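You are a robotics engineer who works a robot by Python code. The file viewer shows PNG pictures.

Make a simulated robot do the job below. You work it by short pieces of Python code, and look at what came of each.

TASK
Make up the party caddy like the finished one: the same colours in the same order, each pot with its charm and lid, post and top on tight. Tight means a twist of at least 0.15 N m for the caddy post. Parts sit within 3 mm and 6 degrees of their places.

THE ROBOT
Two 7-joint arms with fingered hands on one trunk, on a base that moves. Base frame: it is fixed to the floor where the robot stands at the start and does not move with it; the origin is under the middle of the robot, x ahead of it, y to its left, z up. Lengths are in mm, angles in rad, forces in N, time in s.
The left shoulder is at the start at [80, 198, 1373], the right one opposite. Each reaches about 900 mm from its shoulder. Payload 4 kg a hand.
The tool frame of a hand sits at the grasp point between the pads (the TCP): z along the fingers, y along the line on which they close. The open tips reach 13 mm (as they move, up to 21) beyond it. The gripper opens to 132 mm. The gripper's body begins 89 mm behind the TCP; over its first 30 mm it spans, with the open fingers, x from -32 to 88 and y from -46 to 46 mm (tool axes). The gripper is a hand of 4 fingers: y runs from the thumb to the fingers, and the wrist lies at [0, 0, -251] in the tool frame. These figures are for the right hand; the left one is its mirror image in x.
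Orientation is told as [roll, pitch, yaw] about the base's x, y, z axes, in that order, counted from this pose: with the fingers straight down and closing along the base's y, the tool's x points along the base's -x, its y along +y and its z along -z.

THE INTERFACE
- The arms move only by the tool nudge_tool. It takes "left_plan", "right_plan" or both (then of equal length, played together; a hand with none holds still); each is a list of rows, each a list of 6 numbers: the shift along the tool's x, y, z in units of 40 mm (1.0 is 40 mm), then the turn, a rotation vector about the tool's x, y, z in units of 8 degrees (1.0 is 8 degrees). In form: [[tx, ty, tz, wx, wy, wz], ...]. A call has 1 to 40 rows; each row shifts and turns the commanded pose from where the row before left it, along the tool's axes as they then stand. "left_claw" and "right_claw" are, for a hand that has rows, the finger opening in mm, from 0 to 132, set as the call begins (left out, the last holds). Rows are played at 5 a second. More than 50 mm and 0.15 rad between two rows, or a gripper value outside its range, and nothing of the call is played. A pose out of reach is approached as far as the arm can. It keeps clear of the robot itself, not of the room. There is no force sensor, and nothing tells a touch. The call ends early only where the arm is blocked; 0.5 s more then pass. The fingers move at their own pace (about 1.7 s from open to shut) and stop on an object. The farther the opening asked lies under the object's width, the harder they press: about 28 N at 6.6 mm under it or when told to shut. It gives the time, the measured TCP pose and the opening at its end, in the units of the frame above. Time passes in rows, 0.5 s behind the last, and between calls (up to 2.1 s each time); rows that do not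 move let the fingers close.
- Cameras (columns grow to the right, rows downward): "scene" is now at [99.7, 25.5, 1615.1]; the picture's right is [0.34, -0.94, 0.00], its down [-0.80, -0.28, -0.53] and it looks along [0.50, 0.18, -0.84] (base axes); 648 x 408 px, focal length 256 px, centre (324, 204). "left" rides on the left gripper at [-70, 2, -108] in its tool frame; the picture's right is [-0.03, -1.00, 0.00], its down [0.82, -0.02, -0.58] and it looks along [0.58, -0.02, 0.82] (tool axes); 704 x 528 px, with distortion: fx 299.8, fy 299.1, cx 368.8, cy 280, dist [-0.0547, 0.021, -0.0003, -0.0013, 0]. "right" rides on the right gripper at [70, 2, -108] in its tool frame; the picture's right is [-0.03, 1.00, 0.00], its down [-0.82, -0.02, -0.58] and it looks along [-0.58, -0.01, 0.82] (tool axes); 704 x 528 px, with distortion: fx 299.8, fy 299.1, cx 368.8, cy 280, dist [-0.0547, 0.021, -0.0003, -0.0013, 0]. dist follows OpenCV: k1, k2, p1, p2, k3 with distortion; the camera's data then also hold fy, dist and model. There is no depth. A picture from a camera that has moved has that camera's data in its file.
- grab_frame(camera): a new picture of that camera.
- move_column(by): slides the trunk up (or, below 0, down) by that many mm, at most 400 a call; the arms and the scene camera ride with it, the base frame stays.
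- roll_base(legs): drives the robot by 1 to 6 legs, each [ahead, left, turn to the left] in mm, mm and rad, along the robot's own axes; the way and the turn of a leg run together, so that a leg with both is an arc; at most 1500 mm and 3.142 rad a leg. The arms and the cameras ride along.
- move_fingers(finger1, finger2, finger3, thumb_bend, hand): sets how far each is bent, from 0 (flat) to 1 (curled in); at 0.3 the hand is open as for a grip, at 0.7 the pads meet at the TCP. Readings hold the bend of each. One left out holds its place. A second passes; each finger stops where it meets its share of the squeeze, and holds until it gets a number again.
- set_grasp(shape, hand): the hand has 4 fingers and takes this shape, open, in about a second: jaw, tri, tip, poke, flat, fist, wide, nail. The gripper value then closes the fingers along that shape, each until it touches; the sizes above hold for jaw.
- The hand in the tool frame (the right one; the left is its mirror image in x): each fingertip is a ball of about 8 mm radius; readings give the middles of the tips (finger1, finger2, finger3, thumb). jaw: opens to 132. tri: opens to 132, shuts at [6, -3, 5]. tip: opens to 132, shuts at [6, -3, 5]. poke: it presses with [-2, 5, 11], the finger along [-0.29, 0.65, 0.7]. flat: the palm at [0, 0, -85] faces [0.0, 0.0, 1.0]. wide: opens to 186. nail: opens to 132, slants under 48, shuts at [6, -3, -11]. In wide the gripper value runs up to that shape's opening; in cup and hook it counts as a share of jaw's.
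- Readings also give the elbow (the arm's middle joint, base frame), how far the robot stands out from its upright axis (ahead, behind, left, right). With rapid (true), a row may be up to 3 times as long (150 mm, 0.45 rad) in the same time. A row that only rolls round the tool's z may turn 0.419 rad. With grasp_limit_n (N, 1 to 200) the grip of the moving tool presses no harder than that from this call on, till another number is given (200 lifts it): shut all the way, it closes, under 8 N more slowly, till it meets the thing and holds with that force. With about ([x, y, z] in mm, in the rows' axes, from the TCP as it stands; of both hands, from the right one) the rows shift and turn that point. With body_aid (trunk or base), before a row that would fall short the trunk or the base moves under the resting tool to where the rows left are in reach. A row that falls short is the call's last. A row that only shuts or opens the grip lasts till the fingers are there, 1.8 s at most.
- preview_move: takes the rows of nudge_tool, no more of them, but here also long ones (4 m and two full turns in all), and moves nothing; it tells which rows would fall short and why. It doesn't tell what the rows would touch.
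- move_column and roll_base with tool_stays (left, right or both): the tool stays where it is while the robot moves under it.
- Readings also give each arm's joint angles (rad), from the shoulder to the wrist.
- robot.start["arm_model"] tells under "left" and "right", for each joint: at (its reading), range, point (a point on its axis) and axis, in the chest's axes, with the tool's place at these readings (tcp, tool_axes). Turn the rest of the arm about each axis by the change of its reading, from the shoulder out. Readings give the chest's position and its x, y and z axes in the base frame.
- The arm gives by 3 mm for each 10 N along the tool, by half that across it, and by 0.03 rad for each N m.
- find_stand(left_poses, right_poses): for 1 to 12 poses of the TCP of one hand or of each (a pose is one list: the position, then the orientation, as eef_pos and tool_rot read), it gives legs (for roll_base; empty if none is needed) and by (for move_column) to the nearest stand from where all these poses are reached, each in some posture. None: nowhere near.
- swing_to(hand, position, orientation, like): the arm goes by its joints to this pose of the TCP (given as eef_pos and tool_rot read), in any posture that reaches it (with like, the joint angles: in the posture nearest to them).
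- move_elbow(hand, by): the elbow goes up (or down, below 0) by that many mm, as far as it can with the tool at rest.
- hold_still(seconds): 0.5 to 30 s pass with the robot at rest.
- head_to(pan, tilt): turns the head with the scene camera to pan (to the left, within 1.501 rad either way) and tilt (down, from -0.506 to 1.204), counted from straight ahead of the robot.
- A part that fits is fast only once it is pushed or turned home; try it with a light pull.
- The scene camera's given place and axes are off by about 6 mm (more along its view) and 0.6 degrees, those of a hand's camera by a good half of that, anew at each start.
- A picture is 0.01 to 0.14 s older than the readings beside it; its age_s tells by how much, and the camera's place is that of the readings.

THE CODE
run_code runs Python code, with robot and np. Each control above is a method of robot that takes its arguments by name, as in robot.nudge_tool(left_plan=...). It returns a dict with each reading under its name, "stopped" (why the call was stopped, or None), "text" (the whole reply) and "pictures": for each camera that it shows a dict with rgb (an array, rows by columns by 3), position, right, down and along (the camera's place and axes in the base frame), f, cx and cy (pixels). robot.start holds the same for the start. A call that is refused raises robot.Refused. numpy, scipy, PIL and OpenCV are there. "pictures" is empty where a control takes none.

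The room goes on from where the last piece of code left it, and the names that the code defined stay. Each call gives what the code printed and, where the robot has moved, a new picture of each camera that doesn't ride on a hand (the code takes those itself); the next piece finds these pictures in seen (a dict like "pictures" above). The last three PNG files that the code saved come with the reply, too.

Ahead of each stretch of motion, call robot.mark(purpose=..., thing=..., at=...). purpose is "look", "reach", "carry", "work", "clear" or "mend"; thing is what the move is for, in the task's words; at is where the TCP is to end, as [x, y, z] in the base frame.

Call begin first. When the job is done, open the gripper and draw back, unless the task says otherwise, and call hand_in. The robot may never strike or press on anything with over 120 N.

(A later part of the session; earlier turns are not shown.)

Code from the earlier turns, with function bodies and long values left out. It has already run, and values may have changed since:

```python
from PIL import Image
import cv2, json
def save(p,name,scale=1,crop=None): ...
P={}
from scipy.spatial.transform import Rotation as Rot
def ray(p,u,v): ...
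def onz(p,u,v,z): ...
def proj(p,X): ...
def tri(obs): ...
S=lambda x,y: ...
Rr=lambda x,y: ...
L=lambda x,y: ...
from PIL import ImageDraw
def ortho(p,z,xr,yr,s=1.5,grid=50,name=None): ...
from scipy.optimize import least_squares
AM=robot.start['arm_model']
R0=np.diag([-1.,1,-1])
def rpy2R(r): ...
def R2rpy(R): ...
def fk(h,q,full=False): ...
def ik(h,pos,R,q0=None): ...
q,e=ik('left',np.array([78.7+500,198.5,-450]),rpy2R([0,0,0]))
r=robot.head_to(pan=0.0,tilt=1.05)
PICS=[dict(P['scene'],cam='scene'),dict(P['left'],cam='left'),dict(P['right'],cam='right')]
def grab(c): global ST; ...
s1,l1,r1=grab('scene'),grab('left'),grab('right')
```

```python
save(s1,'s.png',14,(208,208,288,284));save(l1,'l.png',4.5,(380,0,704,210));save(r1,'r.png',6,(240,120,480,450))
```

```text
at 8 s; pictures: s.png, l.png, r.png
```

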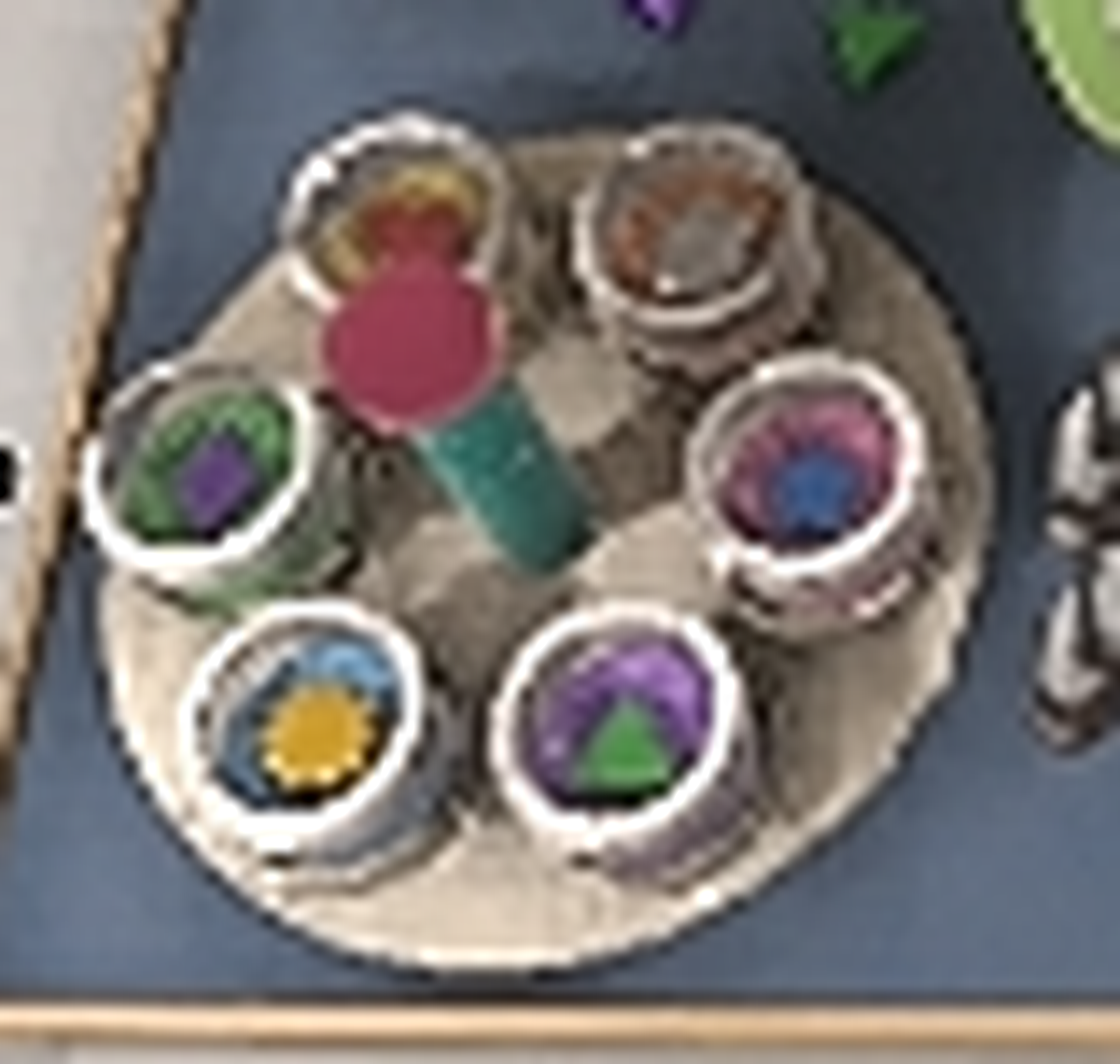

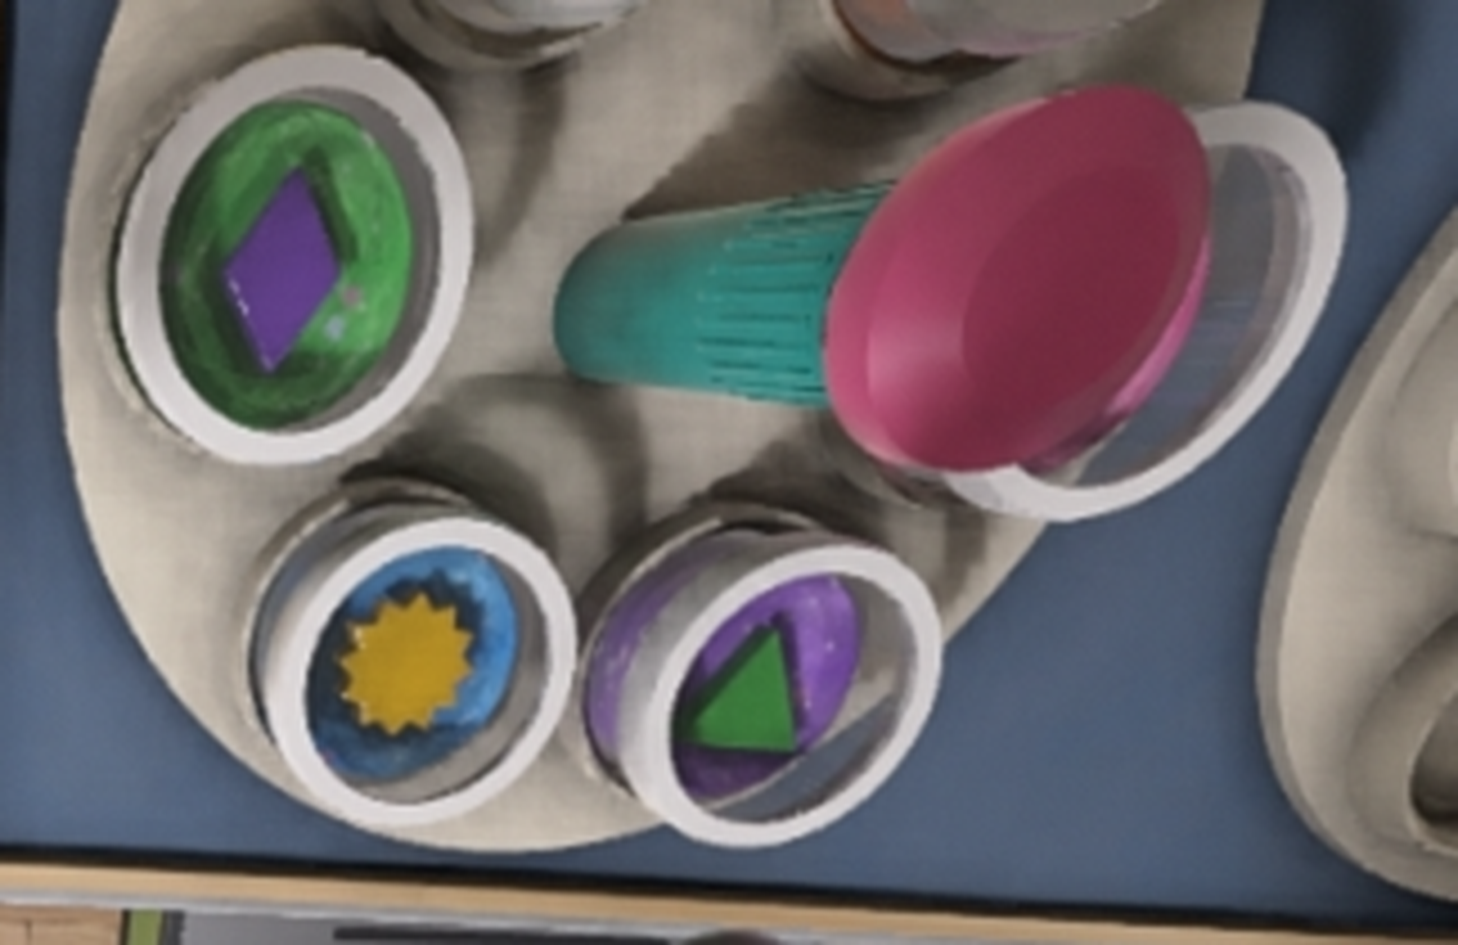

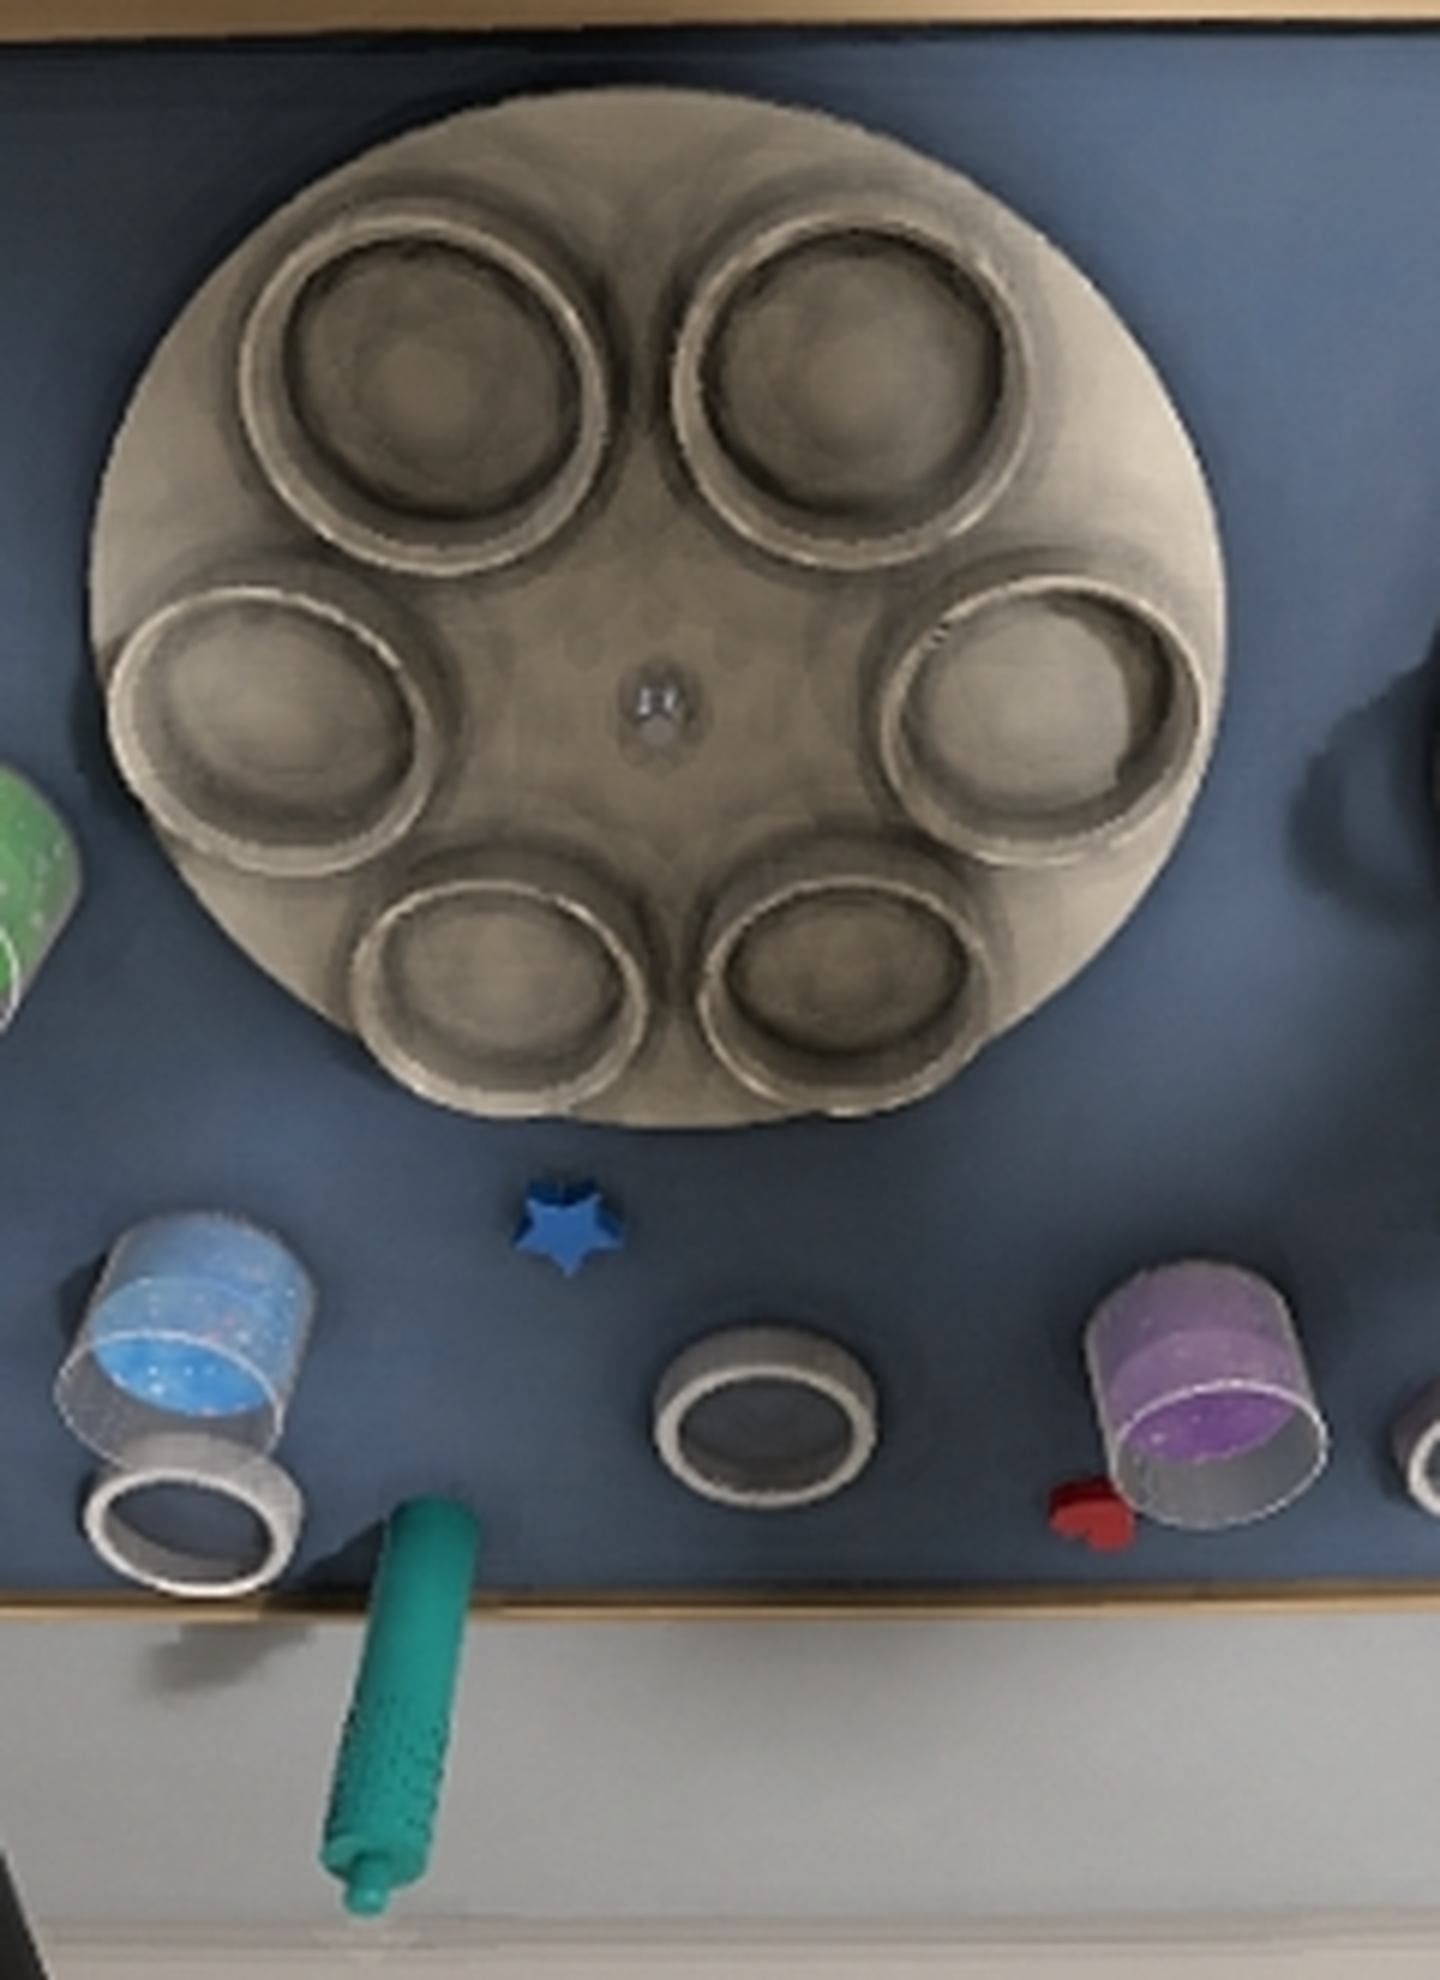

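```python
s0,l0,r0=PICS[0:3]
for i in range(3): PICS[i]['id']=i; PICS[i]['st']={k:v for k,v in robot.start.items() if k not in('pictures','text')}
def Z(p,sc,x0,y0): return lambda x,y:(p,x0+x/sc-.5,y0+y/sc-.5)
R1=Z(r1,6,240,120);L1=Z(l1,4.5,380,0);R0z=Z(r0,4,300,200);L0z=Z(l0,4,0,0);S1=Z(s1,4,140,80);S0=Z(s0,5,150,110);R1f=Z(r1,2,0,0);L1f=Z(l1,2,0,0);L0f=Z(l0,2,0,0)
print('fin sun',tri([L1(407,665),L0z(350,316),R1f(1304,380)]))
print('fin tri tip',tri([L1(772,627),L0z(668,198),R1f(1149,405)]))
print('fin diamond',tri([L1(282,270),R1f(1307,492)]))
print('fin top',tri([L1(1075,295),R1f(1318,592),S1(388,608)]))
print('sun',tri([R0z(560,853),R1f(457,752),S1(958,417),S0(1001,311)]))
print('star',tri([R1(570,1232),S0(747,386)]))
print('triangle',tri([R1f(986,643),S0(482,347),S1(521,522)]))
print('diamond',tri([S0(421,324),S1(459,508)]))
print('flower',tri([R0z(348,726),S1(1063,521)]))
print('heart',tri([R1(1095,1522),S0(625,260)]))
print('posttop',tri([R1(366,1903),S0(833,197),S1(819,352)]))
print('stud',tri([R1(658,720),S0(667,520)]))
print('knob',tri([R0z(381,884),S0(1101,331),S1(1051,425)]))
print('purple rim',tri([R1(1220,1453),R0z(1445,736)]))
print('pink rim',tri([R0z(588,410),R1f(277,425)]))
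print('green rim',tri([R0z(778,567),R1f(441,552)]))
print('blue rim',tri([R1(168,1400),S1(863,485)]))
print('lid',tri([R0z(296,362),R1f(135,386),S1(1086,733)]))
print('lid',tri([R0z(733,831),R1(185,1533),S1(878,421)]))
print('lid',tri([R0z(1580,707),R1f(985,724),S1(512,441)]))
print('corner',tri([L0z(266,645),L1f(729,393),S1(250,805)]))
```

```text
fin sun (array([386.91, 601.04, 822.18]), [0.4, 1.8, 1.9])
fin tri tip (array([408.21, 533.02, 820.97]), [0.5, 0.8, 0.6])
fin diamond (array([441.57, 644.35, 821.85]), [1.0, 1.0])
fin top (array([449.94, 574.6 , 914.8 ]), [2.2, 3.3, 1.8])
sun (array([774.56, 148.39, 792.2 ]), [5.4, 4.3, 3.9, 5.5])
star (array([618.37, 313.22, 809.92]), [3.2, 3.2])
triangle (array([601.48, 539.97, 784.5 ]), [4.0, 3.7, 0.4])
diamond (array([601.31, 597.5 , 792.98]), [0.7, 0.7])
flower (array([684.7 ,  45.73, 782.41]), [3.4, 3.4])
heart (array([707.84, 458.21, 805.4 ]), [4.8, 4.8])
posttop (array([749.86, 288.  , 897.27]), [6.4, 3.5, 3.2])
stud (array([482.07, 318.55, 822.44]), [2.3, 2.3])
knob (array([771.71,  65.01, 806.06]), [7.0, 5.2, 1.8])
purple rim (array([647.28, 465.2 , 828.53]), [0.5, 0.5])
pink rim (array([475.36, 109.6 , 826.74]), [0.9, 0.9])
green rim (array([541.36, 180.46, 828.8 ]), [1.6, 1.6])
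blue rim (array([657.31, 232.4 , 834.63]), [5.2, 5.2])
lid (array([475.81,  27.89, 802.08]), [4.5, 3.5, 7.5])
lid (array([756.19, 221.27, 795.04]), [1.5, 5.4, 6.7])
lid (array([679.68, 566.63, 793.11]), [1.8, 3.8, 2.1])
corner (array([317.76, 681.49, 793.97]), [1.0, 1.3, 0.5])
at 8 s; pictures: none, as the robot has not moved
```

```python
from scipy import ndimage as ndi, sparse
V={}; PRI={}; OBS={}
def var(n,val,sig=None,mean=None):
    V[n]=np.atleast_1d(np.array(val,float)).copy()
    if sig is not None: PRI[n]=(V[n].copy() if mean is None else np.atleast_1d(np.array(mean,float)),np.broadcast_to(np.array(sig,float),V[n].shape).copy())
var('c_left',np.zeros(6),[2.5]*3+[5]*3);var('c_right',np.zeros(6),[2.5]*3+[5]*3);var('c_scene',np.zeros(6),[4,4,6]+[9]*3)
def cam(p,V=V):
    n='p%d'%p['id']
    if n not in V: var(n,np.zeros(6),[.4]*3+[1.5]*3)
    d=V['c_'+p['cam']]+V[n]
    A=np.stack([p['right'],p['down'],p['along']],1)
    u,_,vt=np.linalg.svd(A);A=u@vt
    B=A@cv2.Rodrigues(d[3:]*1e-3)[0]
    q=dict(p);q['position']=p['position']+A@d[:3];q['right'],q['down'],q['along']=B.T
    return q
def circ(c,th): return np.stack([c[0]+c[3]*np.cos(th),c[1]+c[3]*np.sin(th),np.full(len(th),c[2])],1)
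def ev(spec):
    # spec: (xy name, z, r), z and r names or numbers or sums of names
    g=lambda s:(sum(g(t) for t in s) if isinstance(s,tuple) else (V[s][0] if isinstance(s,str) else s))
    xy=V[spec[0]] if isinstance(spec[0],str) else (spec[0]() if callable(spec[0]) else spec[0])
    return np.array([xy[0],xy[1],g(spec[1]),g(spec[2])])
def names(s):
    if isinstance(s,str): return [s]
    if callable(s): return list(s.deps)
    if isinstance(s,tuple): return sum([names(t) for t in s],[])
    return []
def chan(p,ch):
    a=p['rgb'].astype(np.float32)
    if ch=='g': return a.mean(2)
    if ch=='min': return a.min(2)
    return a@np.array(ch,np.float32)
def find_edges(p,c,mode,w=3,thr=4,ch='g',n=72,sig=0.7,mask=None,rng=None):
    th=np.arange(n)*2*np.pi/n
    if rng is not None: th=th[((np.degrees(th)-rng[0])%360)<=((rng[1]-rng[0])%360)]
    q=cam(p); uv=proj(q,circ(c,th)); t=proj(q,circ(c,th+.01))-proj(q,circ(c,th-.01))
    nr=np.stack([t[:,1],-t[:,0]],1);nr/=np.linalg.norm(nr,axis=1)[:,None]
    tn=t/np.linalg.norm(t,axis=1)[:,None]
    c0=proj(q,c[:3])[0]; nr*=np.sign(((uv-c0)*nr).sum(1))[:,None]
    s=np.arange(-w-3,w+3.01,.2); img=chan(p,ch)
    pr=0
    for k in(-.8,0,.8):
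        pts=uv[:,None,:]+s[None,:,None]*nr[:,None,:]+k*tn[:,None,:]
        pr=pr+ndi.map_coordinates(img,[pts[...,1],pts[...,0]],order=1,mode='nearest')/3
    if mode in('ridge','valley'): f=-ndi.gaussian_filter1d(pr,sig/.2,axis=1,order=2)/.04*(1 if mode=='ridge' else -1)
    else:
        f=ndi.gaussian_filter1d(pr,sig/.2,axis=1,order=1)/.2
        f={'+':f,'-':-f,'a':abs(f)}[mode]
    ins=abs(s)<=w+1e-6; ff=np.where(ins,f,-1e9); k=ff.argmax(1); ar=np.arange(len(th))
    a,b,cc=f[ar,k-1],f[ar,k],f[ar,k+1]
    ok=(b>thr)&(b>=a)&(b>=cc)
    off=s[k]+.2*.5*(a-cc)/np.minimum(a-2*b+cc,-1e-9)
    m=uv+off[:,None]*nr
    H,W=img.shape
    ok&=(m[:,0]>2)&(m[:,0]<W-3)&(m[:,1]>2)&(m[:,1]<H-3)
    mk=p.get('mask') if mask is None else mask
    if mk is not None:
        mi=np.clip(m.round().astype(int),0,[W-1,H-1]); ok&=~mk[mi[:,1],mi[:,0]]
    return th[ok],m[ok],nr[ok]
def add_circle(p,spec,mode,key=None,sd=0.6,**kw):
    key=key or (p['id'],str(spec[0]) if not callable(spec[0]) else spec[0].name,str(spec[1:]))
    th,m,nr=find_edges(p,ev(spec),mode,**kw)
    OBS[key]=dict(t='c',p=p,spec=spec,mode=mode,kw=kw,th=th,m=m,nr=nr,sd=sd,deps=names(spec)+['c_'+p['cam'],'p%d'%p['id']])
    return key
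def add_point(o,spec,sd=0.5,key=None):
    p,u,v=o; cam(p)
    OBS[key or (p['id'],'pt',str(spec))]=dict(t='p',p=p,spec=spec+(0,),m=np.array([u,v]),sd=sd,deps=names(spec)+['c_'+p['cam'],'p%d'%p['id']])
def res(o):
    if o['t']=='f': return o['f']()/o['sd']
    q=cam(o['p']); c=ev(o['spec'])
    if o['t']=='p': return (proj(q,c[:3])[0]-o['m'])/o['sd']
    if len(o['th'])==0: return np.zeros(0)
    return ((proj(q,circ(c,o['th']))-o['m'])*o['nr']).sum(1)/o['sd']
def refind(keys=None,w=None):
    for k in (keys or list(OBS)):
        o=OBS[k]
        if o['t']=='c' and not o.get('frozen'):
            kw=dict(o['kw']); 
            if w: kw['w']=w
            o['th'],o['m'],o['nr']=find_edges(o['p'],ev(o['spec']),o['mode'],**kw)
def solve(free=None,keys=None,it=6,c=1.0,ret=False):
    keys=keys or list(OBS)
    if free is None: free=sorted({d for k in keys for d in OBS[k]['deps']})
    idx={};n=0
    for f in free: idx[f]=n;n+=len(V[f])
    for _ in range(it):
        H=np.eye(n)*1e-4;g=np.zeros(n)
        for k in keys:
            o=OBS[k];d=[x for x in dict.fromkeys(o['deps']) if x in idx]
            if not d: continue
            r=res(o)
            if len(r)==0: continue
            w=1/(1+(r/(c if o['t']=='c' else 3*c))**2)
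            if o['t']=='c': w=w*min(1,24/len(r))
            J=[];I=[]
            for x in d:
                for j in range(len(V[x])):
                    V[x][j]+=1e-3;J.append((res(o)-r)/1e-3);V[x][j]-=1e-3;I.append(idx[x]+j)
            J=np.array(J);H[np.ix_(I,I)]+=(J*w)@J.T;g[I]+=(J*w)@r
        for f in free:
            if f in PRI:
                m,s=PRI[f];I=np.arange(idx[f],idx[f]+len(m));H[I,I]+=1/s**2;g[I]+=(V[f]-m)/s**2
        dx=-np.linalg.solve(H,g)
        for f in free: V[f]+=dx[idx[f]:idx[f]+len(V[f])]
    C=np.sqrt(np.diag(np.linalg.inv(H)))
    return {f:C[idx[f]:idx[f]+len(V[f])] for f in free}
def show(p,name,crop=None,sc=3,circles=(),pts=(),obs=True):
    H,W=p['rgb'].shape[:2]; crop=crop or (0,0,W,H); crop=tuple(int(x) for x in crop)
    im=Image.fromarray(p['rgb']).crop(crop); im=im.resize((int(im.width*sc),int(im.height*sc)),Image.BICUBIC); d=ImageDraw.Draw(im)
    T=lambda uv:(np.atleast_2d(uv)+.5-np.array(crop[:2]))*sc
    q=cam(p); th=np.linspace(0,2*np.pi,73)
    if obs:
      for o in OBS.values():
        if o.get('p') is p and o['t']=='c':
            d.line([tuple(x) for x in T(proj(q,circ(ev(o['spec']),th)))],fill=(0,255,255))
            for x,y in T(o['m']) if len(o['m']) else []: d.ellipse([x-1.5,y-1.5,x+1.5,y+1.5],fill=(255,0,0))
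    for c in circles: d.line([tuple(x) for x in T(proj(q,circ(c,th)))],fill=(255,255,0))
    for X in pts:
        x,y=T(proj(q,X))[0]; d.line([x-5,y,x+5,y],fill=(255,0,255));d.line([x,y-5,x,y+5],fill=(255,0,255))
    if name: im.save(name)
    return im
def fitc(Zf,pts,z):
    X=np.array([onz(cam(Zf(*a)[0]),*Zf(*a)[1:],z) for a in pts])[:,:2]
    A=np.c_[2*X,np.ones(len(X))];s=np.linalg.lstsq(A,(X**2).sum(1),rcond=None)[0]
    return np.r_[s[:2],np.sqrt(s[2]+s[0]**2+s[1]**2)]
for z in (790,800,810):
  print(z,'plate',fitc(R1,[(650,88),(92,580),(1225,610),(680,1128),(1040,235),(250,215)],z), 'sock',fitc(R1,[(245,380),(410,222),(603,410),(440,570)],z),fitc(R1,[(677,400),(860,212),(1028,380),(850,565)],z))
print('lid fin out',fitc(L1,[(330,45),(470,230),(290,465),(120,280)],847),'in',fitc(L1,[(330,88),(440,235),(285,430),(162,280)],847))
print('lid fin out',fitc(L1,[(450,515),(575,660),(410,827),(272,690)],847),fitc(L0z,[(190,120),(108,210),(380,487),(460,390)],847))
print('lid',fitc(R0z,[(212,360),(296,296),(382,355),(300,428)],793),fitc(R0z,[(227,360),(296,308),(368,355),(300,415)],793))
print('potrim',fitc(R0z,[(502,410),(590,345),(672,400),(585,477)],827))
print('potbottom',fitc(R0z,[(486,340),(520,288),(575,274),(630,292)],780))
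```

```text
790 plate [491.47 317.92 107.48] sock [440.92 272.07  30.73] [429.68 345.32  30.57]
800 plate [486.38 317.94 104.  ] sock [437.46 273.58  29.73] [426.58 344.46  29.58]
810 plate [481.28 317.97 100.52] sock [434.   275.09  28.74] [423.49 343.6   28.59]
lid fin out [441.16 647.18  26.47] in [441.53 646.26  21.29]
lid fin out [388.46 605.63  26.51] [388.33 592.09  26.04]
lid [483.25  23.74  27.09] [482.65  23.92  22.2 ]
potrim [477.79 109.12  25.44]
potbottom [484.69 112.68  26.35]
at 8 s; pictures: none, as the robot has not moved
```

```python
def polymask(polys,sc=2,shape=(528,704)):
    m=np.zeros(shape,np.uint8)
    for pl in polys: cv2.fillPoly(m,[(np.array(pl)/sc).round().astype(np.int32)],1)
    return m>0
MR=polymask([[(145,1056),(145,900),(188,620),(213,570),(253,478),(328,413),(385,412),(422,455),(400,555),(445,558),(472,590),(457,760),(522,945),(938,940),(1008,780),(998,570),(1038,540),(1056,520),(1037,430),(1085,392),(1130,410),(1198,455),(1225,530),(1280,570),(1277,930),(1408,1030),(1408,1056)]])
ML=polymask([[(0,1056),(158,930),(165,560),(230,505),(253,440),(350,385),(420,415),(400,535),(460,560),(445,740),(505,920),(935,915),(995,740),(985,580),(1050,545),(1032,440),(1085,405),(1195,470),(1245,610),(1255,930),(1408,1040),(1408,1056)]])
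for p in(r0,r1):p['mask']=MR
for p in(l0,l1):p['mask']=ML
s0['mask']=polymask([[(0,0),(215,135),(330,200),(335,300),(430,295),(425,420),(560,570),(530,660),(420,660),(430,950),(0,950)],[(940,520),(1000,425),(1100,410),(1240,490),(1380,950),(950,950),(840,780),(880,680),(950,640)]],5,(408,648)); s0['mask']=np.roll(s0['mask'],(110,150),(0,1))
s1['mask']=np.roll(polymask([[(555,470),(600,395),(700,382),(790,440),(1040,800),(1130,950),(950,950),(800,790),(650,780),(560,730),(565,630),(600,570)]],4,(408,648)),(80,140),(0,1))
var('zt',780,20);var('hl',13,10);var('Rl',27,5);var('Rli',22,5);var('Rlm',24.5,5);var('hp',47,20);var('Rp',25,5)
var('zpl',790,20);var('Rpl',107,10);var('zs',808,20);var('Rs',28.5,5);var('zfl',845,20)
var('cad',[491,318]);var('cada',0.16,.3);var('Rr',70,10);var('fin',[452,579]);var('fina',0.16,.3)
def sock(k,c='cad'):
    f=lambda:V[c]+V['Rr'][0]*np.array([np.cos(V[c+'a'][0]+np.radians(30+60*k)),np.sin(V[c+'a'][0]+np.radians(30+60*k))])
    f.deps=[c,c+'a','Rr'];f.name=c+str(k);return f
# k: 0 far-left(yellow) 1 left(green) 2 near-left(blue) 3 near-right(purple) 4 right(pink) 5 far-right(orange)
so=[fitc(R1,pp,808) for pp in ([(700,990),(850,878),(992,985),(850,1110)],[(885,730),(1050,580),(1203,710),(1040,862)],[(677,400),(860,212),(1028,380),(850,565)],[(245,380),(410,222),(603,410),(440,570)],[(112,710),(260,592),(432,740),(300,872)],[(357,985),(490,882),(645,1000),(520,1112)])]
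so=np.array(so);print(so,so.mean(0))
V['cad']=so.mean(0)[:2];dd=so[:,:2]-V['cad'];print(np.linalg.norm(dd,axis=1),np.degrees(np.arctan2(dd[:,1],dd[:,0])))
V['Rr'][0]=np.linalg.norm(dd,axis=1).mean();V['cada'][0]=np.mean((np.arctan2(dd[:,1],dd[:,0])-np.radians(30+60*np.arange(6)))%(2*np.pi))
for n,o in dict(lidA=R0z(296,362),lidB=R0z(393,561),lidC=R0z(548,733),lidD=R0z(733,831),lidE=R1(765,1432),lidF=R1f(985,724)).items():
    var(n,onz(*o,793)[:2]);print(n,V[n])
for n,o in dict(pink=R0z(588,410),green=R1f(441,552),blue=R1(168,1400),purple=R1(1220,1453),orange=S1(390,466),yellow=S1(380,398)).items():
    var(n,onz(*o,828)[:2]);print(n,V[n])
lids=['lid'+c for c in 'ABCDEF'];pots=['pink','green','blue','purple','orange','yellow']
def allc(): return [ev((n,('zt','hl'),'Rlm')) for n in lids]+[ev((n,('zt','hp'),'Rp')) for n in pots]+[ev((sock(k),'zs','Rs')) for k in range(6)]+[ev((sock(k,'fin'),'zfl','Rlm')) for k in range(6)]+[ev((c,'zpl','Rpl')) for c in('cad','fin')]
show(r1,'r.png',(0,100,704,450),2.2,allc());show(l1,'l.png',(380,0,704,210),4,allc());show(r0,'s.png',(300,200,704,460),4,allc())
```

```text
[[544.56 361.97  29.18]
 [479.04 387.87  28.83]
 [424.11 343.77  28.79]
 [434.69 274.78  28.94]
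 [500.3  248.97  28.98]
 [554.75 293.4   28.88]] [489.58 318.46  28.93]
[70.11 70.2  70.19 70.14 70.31 69.83] [  38.35   98.63  158.86 -141.49  -81.23  -21.03]
lidA [482.19  23.39]
lidB [574.85  57.66]
lidC [680.75 126.48]
lidD [758.75 220.87]
lidE [694.74 365.66]
lidF [677.58 561.94]
pink [475.44 109.16]
green [540.02 180.93]
blue [661.77 225.95]
purple [647.08 465.4 ]
orange [616.33 657.12]
yellow [686.19 690.45]
at 8 s; pictures: r.png, l.png, s.png
```

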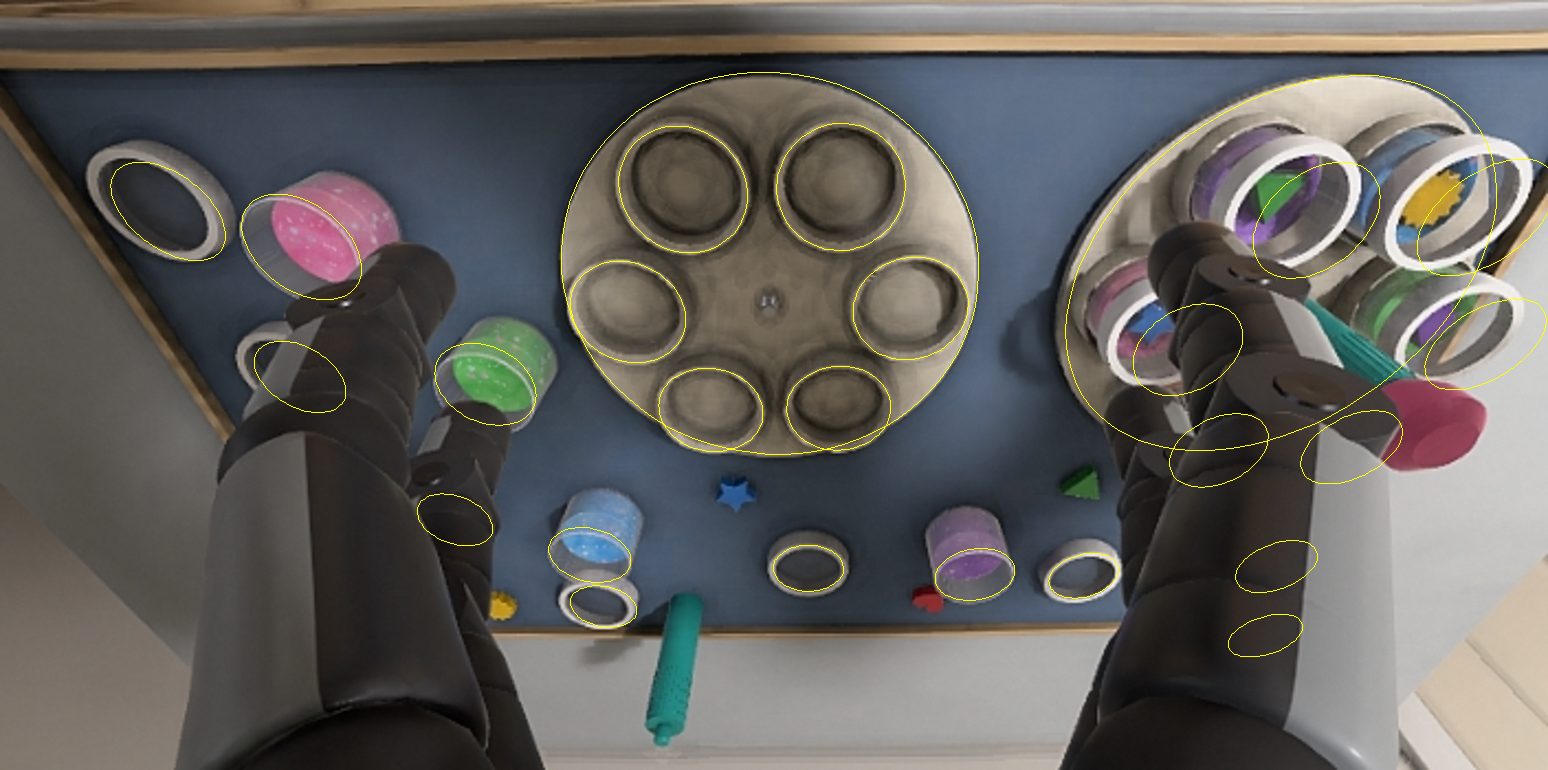

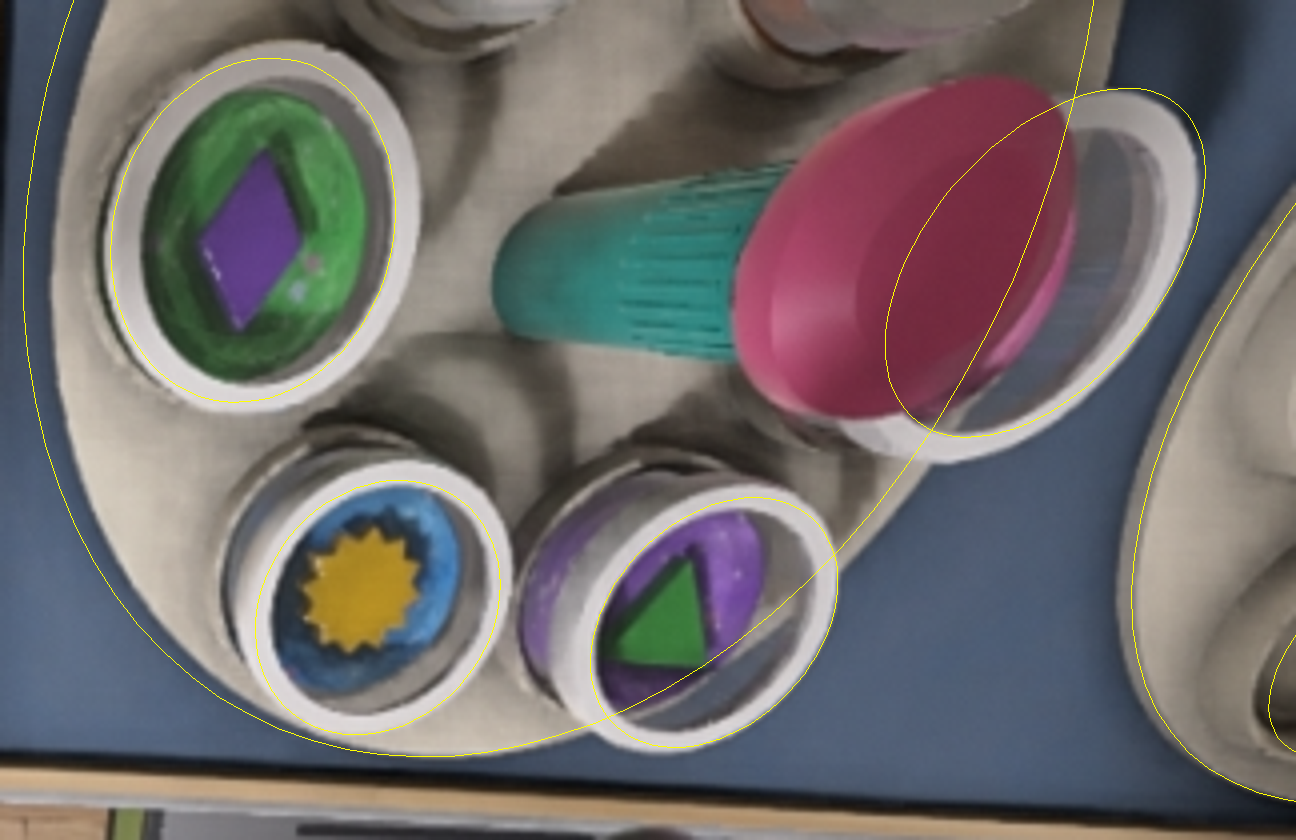

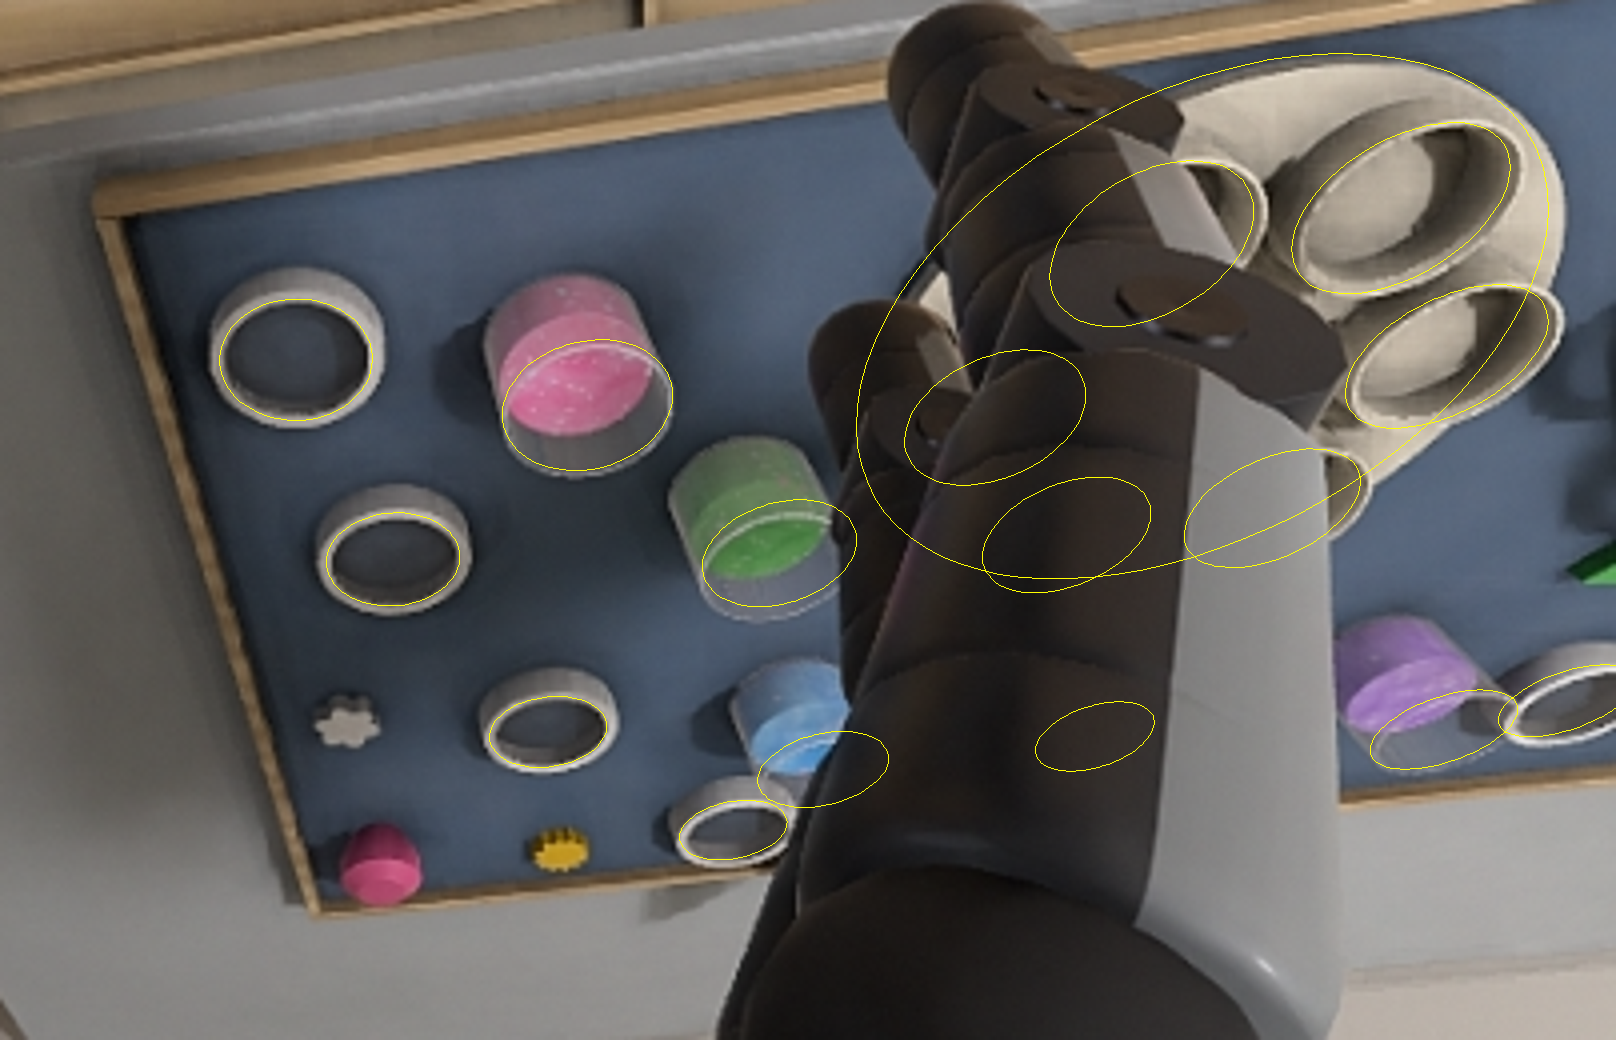

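```python
var('odo',[0,0,0],[4,4,5])
_cam=cam
def cam(p):
    q=_cam(p)
    if p['id']<3:
        o=V['odo'];Rz=cv2.Rodrigues(np.array([0,0,o[2]*1e-3]))[0]
        q['position']=Rz@q['position']+[o[0],o[1],0]
        for k in('right','down','along'): q[k]=Rz@q[k]
    return q
ZL=('zt','hl');ZP=('zt','hp')
pp=[(R0z(296,362),'lidA',ZL),(R1f(135,386),'lidA',ZL),(S1(1086,733),'lidA',ZL),(R0z(393,561),'lidB',ZL),(S1(1045,621),'lidB',ZL),(R0z(548,733),'lidC',ZL),(S1(972,508),'lidC',ZL),(S0(987,407),'lidC',ZL),
(R0z(733,831),'lidD',ZL),(R1(185,1533),'lidD',ZL),(S1(878,421),'lidD',ZL),(S0(905,302),'lidD',ZL),(R1(765,1432),'lidE',ZL),(S0(713,310),'lidE',ZL),(R1f(985,724),'lidF',ZL),(S1(512,441),'lidF',ZL),(S0(495,264),'lidF',ZL),
(R0z(588,410),'pink',ZP),(R1f(277,425),'pink',ZP),(R0z(778,567),'green',ZP),(R1f(441,552),'green',ZP),(R1(168,1400),'blue',ZP),(R1(1220,1453),'purple',ZP),(R0z(1445,736),'purple',ZP),
(R1(847,992),sock(0),'zs'),(R1(1044,720),sock(1),'zs'),(R1(853,389),sock(2),'zs'),(R1(424,396),sock(3),'zs'),(R1(272,731),sock(4),'zs'),(R1(501,996),sock(5),'zs'),(R0z(1413,210),sock(2),'zs'),(R0z(1456,356),sock(1),'zs'),
(L1(295,257),sock(1,'fin'),'zfl'),(L1(425,670),sock(2,'fin'),'zfl'),(L1(797,697),sock(3,'fin'),'zfl'),(L0z(284,303),sock(2,'fin'),'zfl'),(L0z(648,252),sock(3,'fin'),'zfl'),(R1f(1178,382),sock(3,'fin'),'zfl'),(R1f(1326,385),sock(2,'fin'),'zfl'),
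(S1(360,719),sock(2,'fin'),'zfl'),(S1(449,719),sock(3,'fin'),'zfl'),(S1(330,645),sock(1,'fin'),'zfl'),(S1(502,645),sock(4,'fin'),'zfl')]
for i,(o,n,z) in enumerate(pp): add_point(o,(n,z),sd=0.8,key=('tmp',i))
var('zc',788,20)
ch=dict(sun=[R0z(560,853),R1f(457,752),S1(958,416),S0(1001,310)],star=[R1(570,1232),S0(747,385)],tria=[R1f(986,643),S0(482,346),S1(521,521)],diam=[S0(421,323),S1(459,507)],flower=[R0z(348,726),S1(1063,520)],heart=[R1(1095,1522),S0(625,259)])
for n,os_ in ch.items():
    var(n,onz(*os_[0],788)[:2])
    for o in os_: add_point(o,(n,'zc'),sd=0.6)
var('post',[750,288]);var('zpeg',897,30);var('knob',[770,65]);var('zk',806,30)
for o in [R1(366,1903),S0(833,197),S1(819,352)]: add_point(o,('post','zpeg'),sd=.7)
for o in [R0z(381,884),S0(1101,331),S1(1051,425)]: add_point(o,('knob','zk'),sd=.7)
def fixodo():
    for o in OBS.values():
        if 'p' in o and o['p']['id']<3 and 'odo' not in o['deps']: o['deps'].append('odo')
fixodo();sg=solve()
def rep(sg,pics=False):
    for k in sg:
        if pics or not(k[0]=='p' and k[1:].isdigit()): print(k,V[k],'+-',sg[k])
rep(sg);print([ (k,res(o)) for k,o in OBS.items() if abs(res(o)).max()>1.8])
show(r1,'r.png',(0,100,704,450),2.2,allc());show(l1,'l.png',(380,0,704,210),4,allc());show(r0,'s.png',(300,200,704,460),4,allc())
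```

```text
Rr [70.38] +- [0.54]
blue [669.02 226.32] +- [3.92 2.87]
c_left [ 1.42  1.57  1.83 -1.49 -0.05 -0.85] +- [2.14 2.07 2.02 4.72 3.83 3.93]
c_right [ 1.81  1.36  1.95 -3.67 -2.12 -0.21] +- [2.06 1.9  1.97 3.58 2.9  3.24]
c_scene [ 1.18 -0.28 -9.26 -0.91  7.22  0.41] +- [3.47 3.44 3.99 4.11 3.96 4.27]
cad [490.97 320.08] +- [2.38 2.21]
cada [0.15] +- [0.01]
diam [604.86 592.74] +- [3.74 3.48]
fin [451.39 573.32] +- [2.09 2.12]
fina [0.14] +- [0.01]
flower [679.74  41.47] +- [4.2  3.55]
green [546.3  181.08] +- [2.89 2.73]
heart [727.42 462.1 ] +- [4.27 2.91]
hl [15.13] +- [8.12]
hp [41.98] +- [8.15]
knob [770.01  57.01] +- [6.17 3.63]
lidA [479.05  22.46] +- [2.81 3.48]
lidB [571.    56.69] +- [3.48 3.38]
lidC [674.96 124.16] +- [4.08 3.23]
lidD [754.84 217.96] +- [4.38 2.95]
lidE [692.52 366.41] +- [4.01 2.71]
lidF [676.06 559.78] +- [3.86 3.24]
odo [-1.67 -0.84 -0.73] +- [1.58 2.37 2.51]
pink [478.66 110.15] +- [2.64 3.01]
post [758.2  283.31] +- [5.31 2.73]
purple [654.08 468.79] +- [3.58 2.83]
star [637.66 312.73] +- [3.49 2.52]
sun [780.92 143.38] +- [4.6  3.21]
tria [600.37 533.22] +- [3.22 2.99]
zc [790.03] +- [3.96]
zfl [835.48] +- [2.6]
zk [810.25] +- [4.93]
zpeg [892.48] +- [3.89]
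zs [808.34] +- [3.24]
zt [783.51] +- [8.58]
[]
at 8 s; pictures: r.png, l.png, s.png
```

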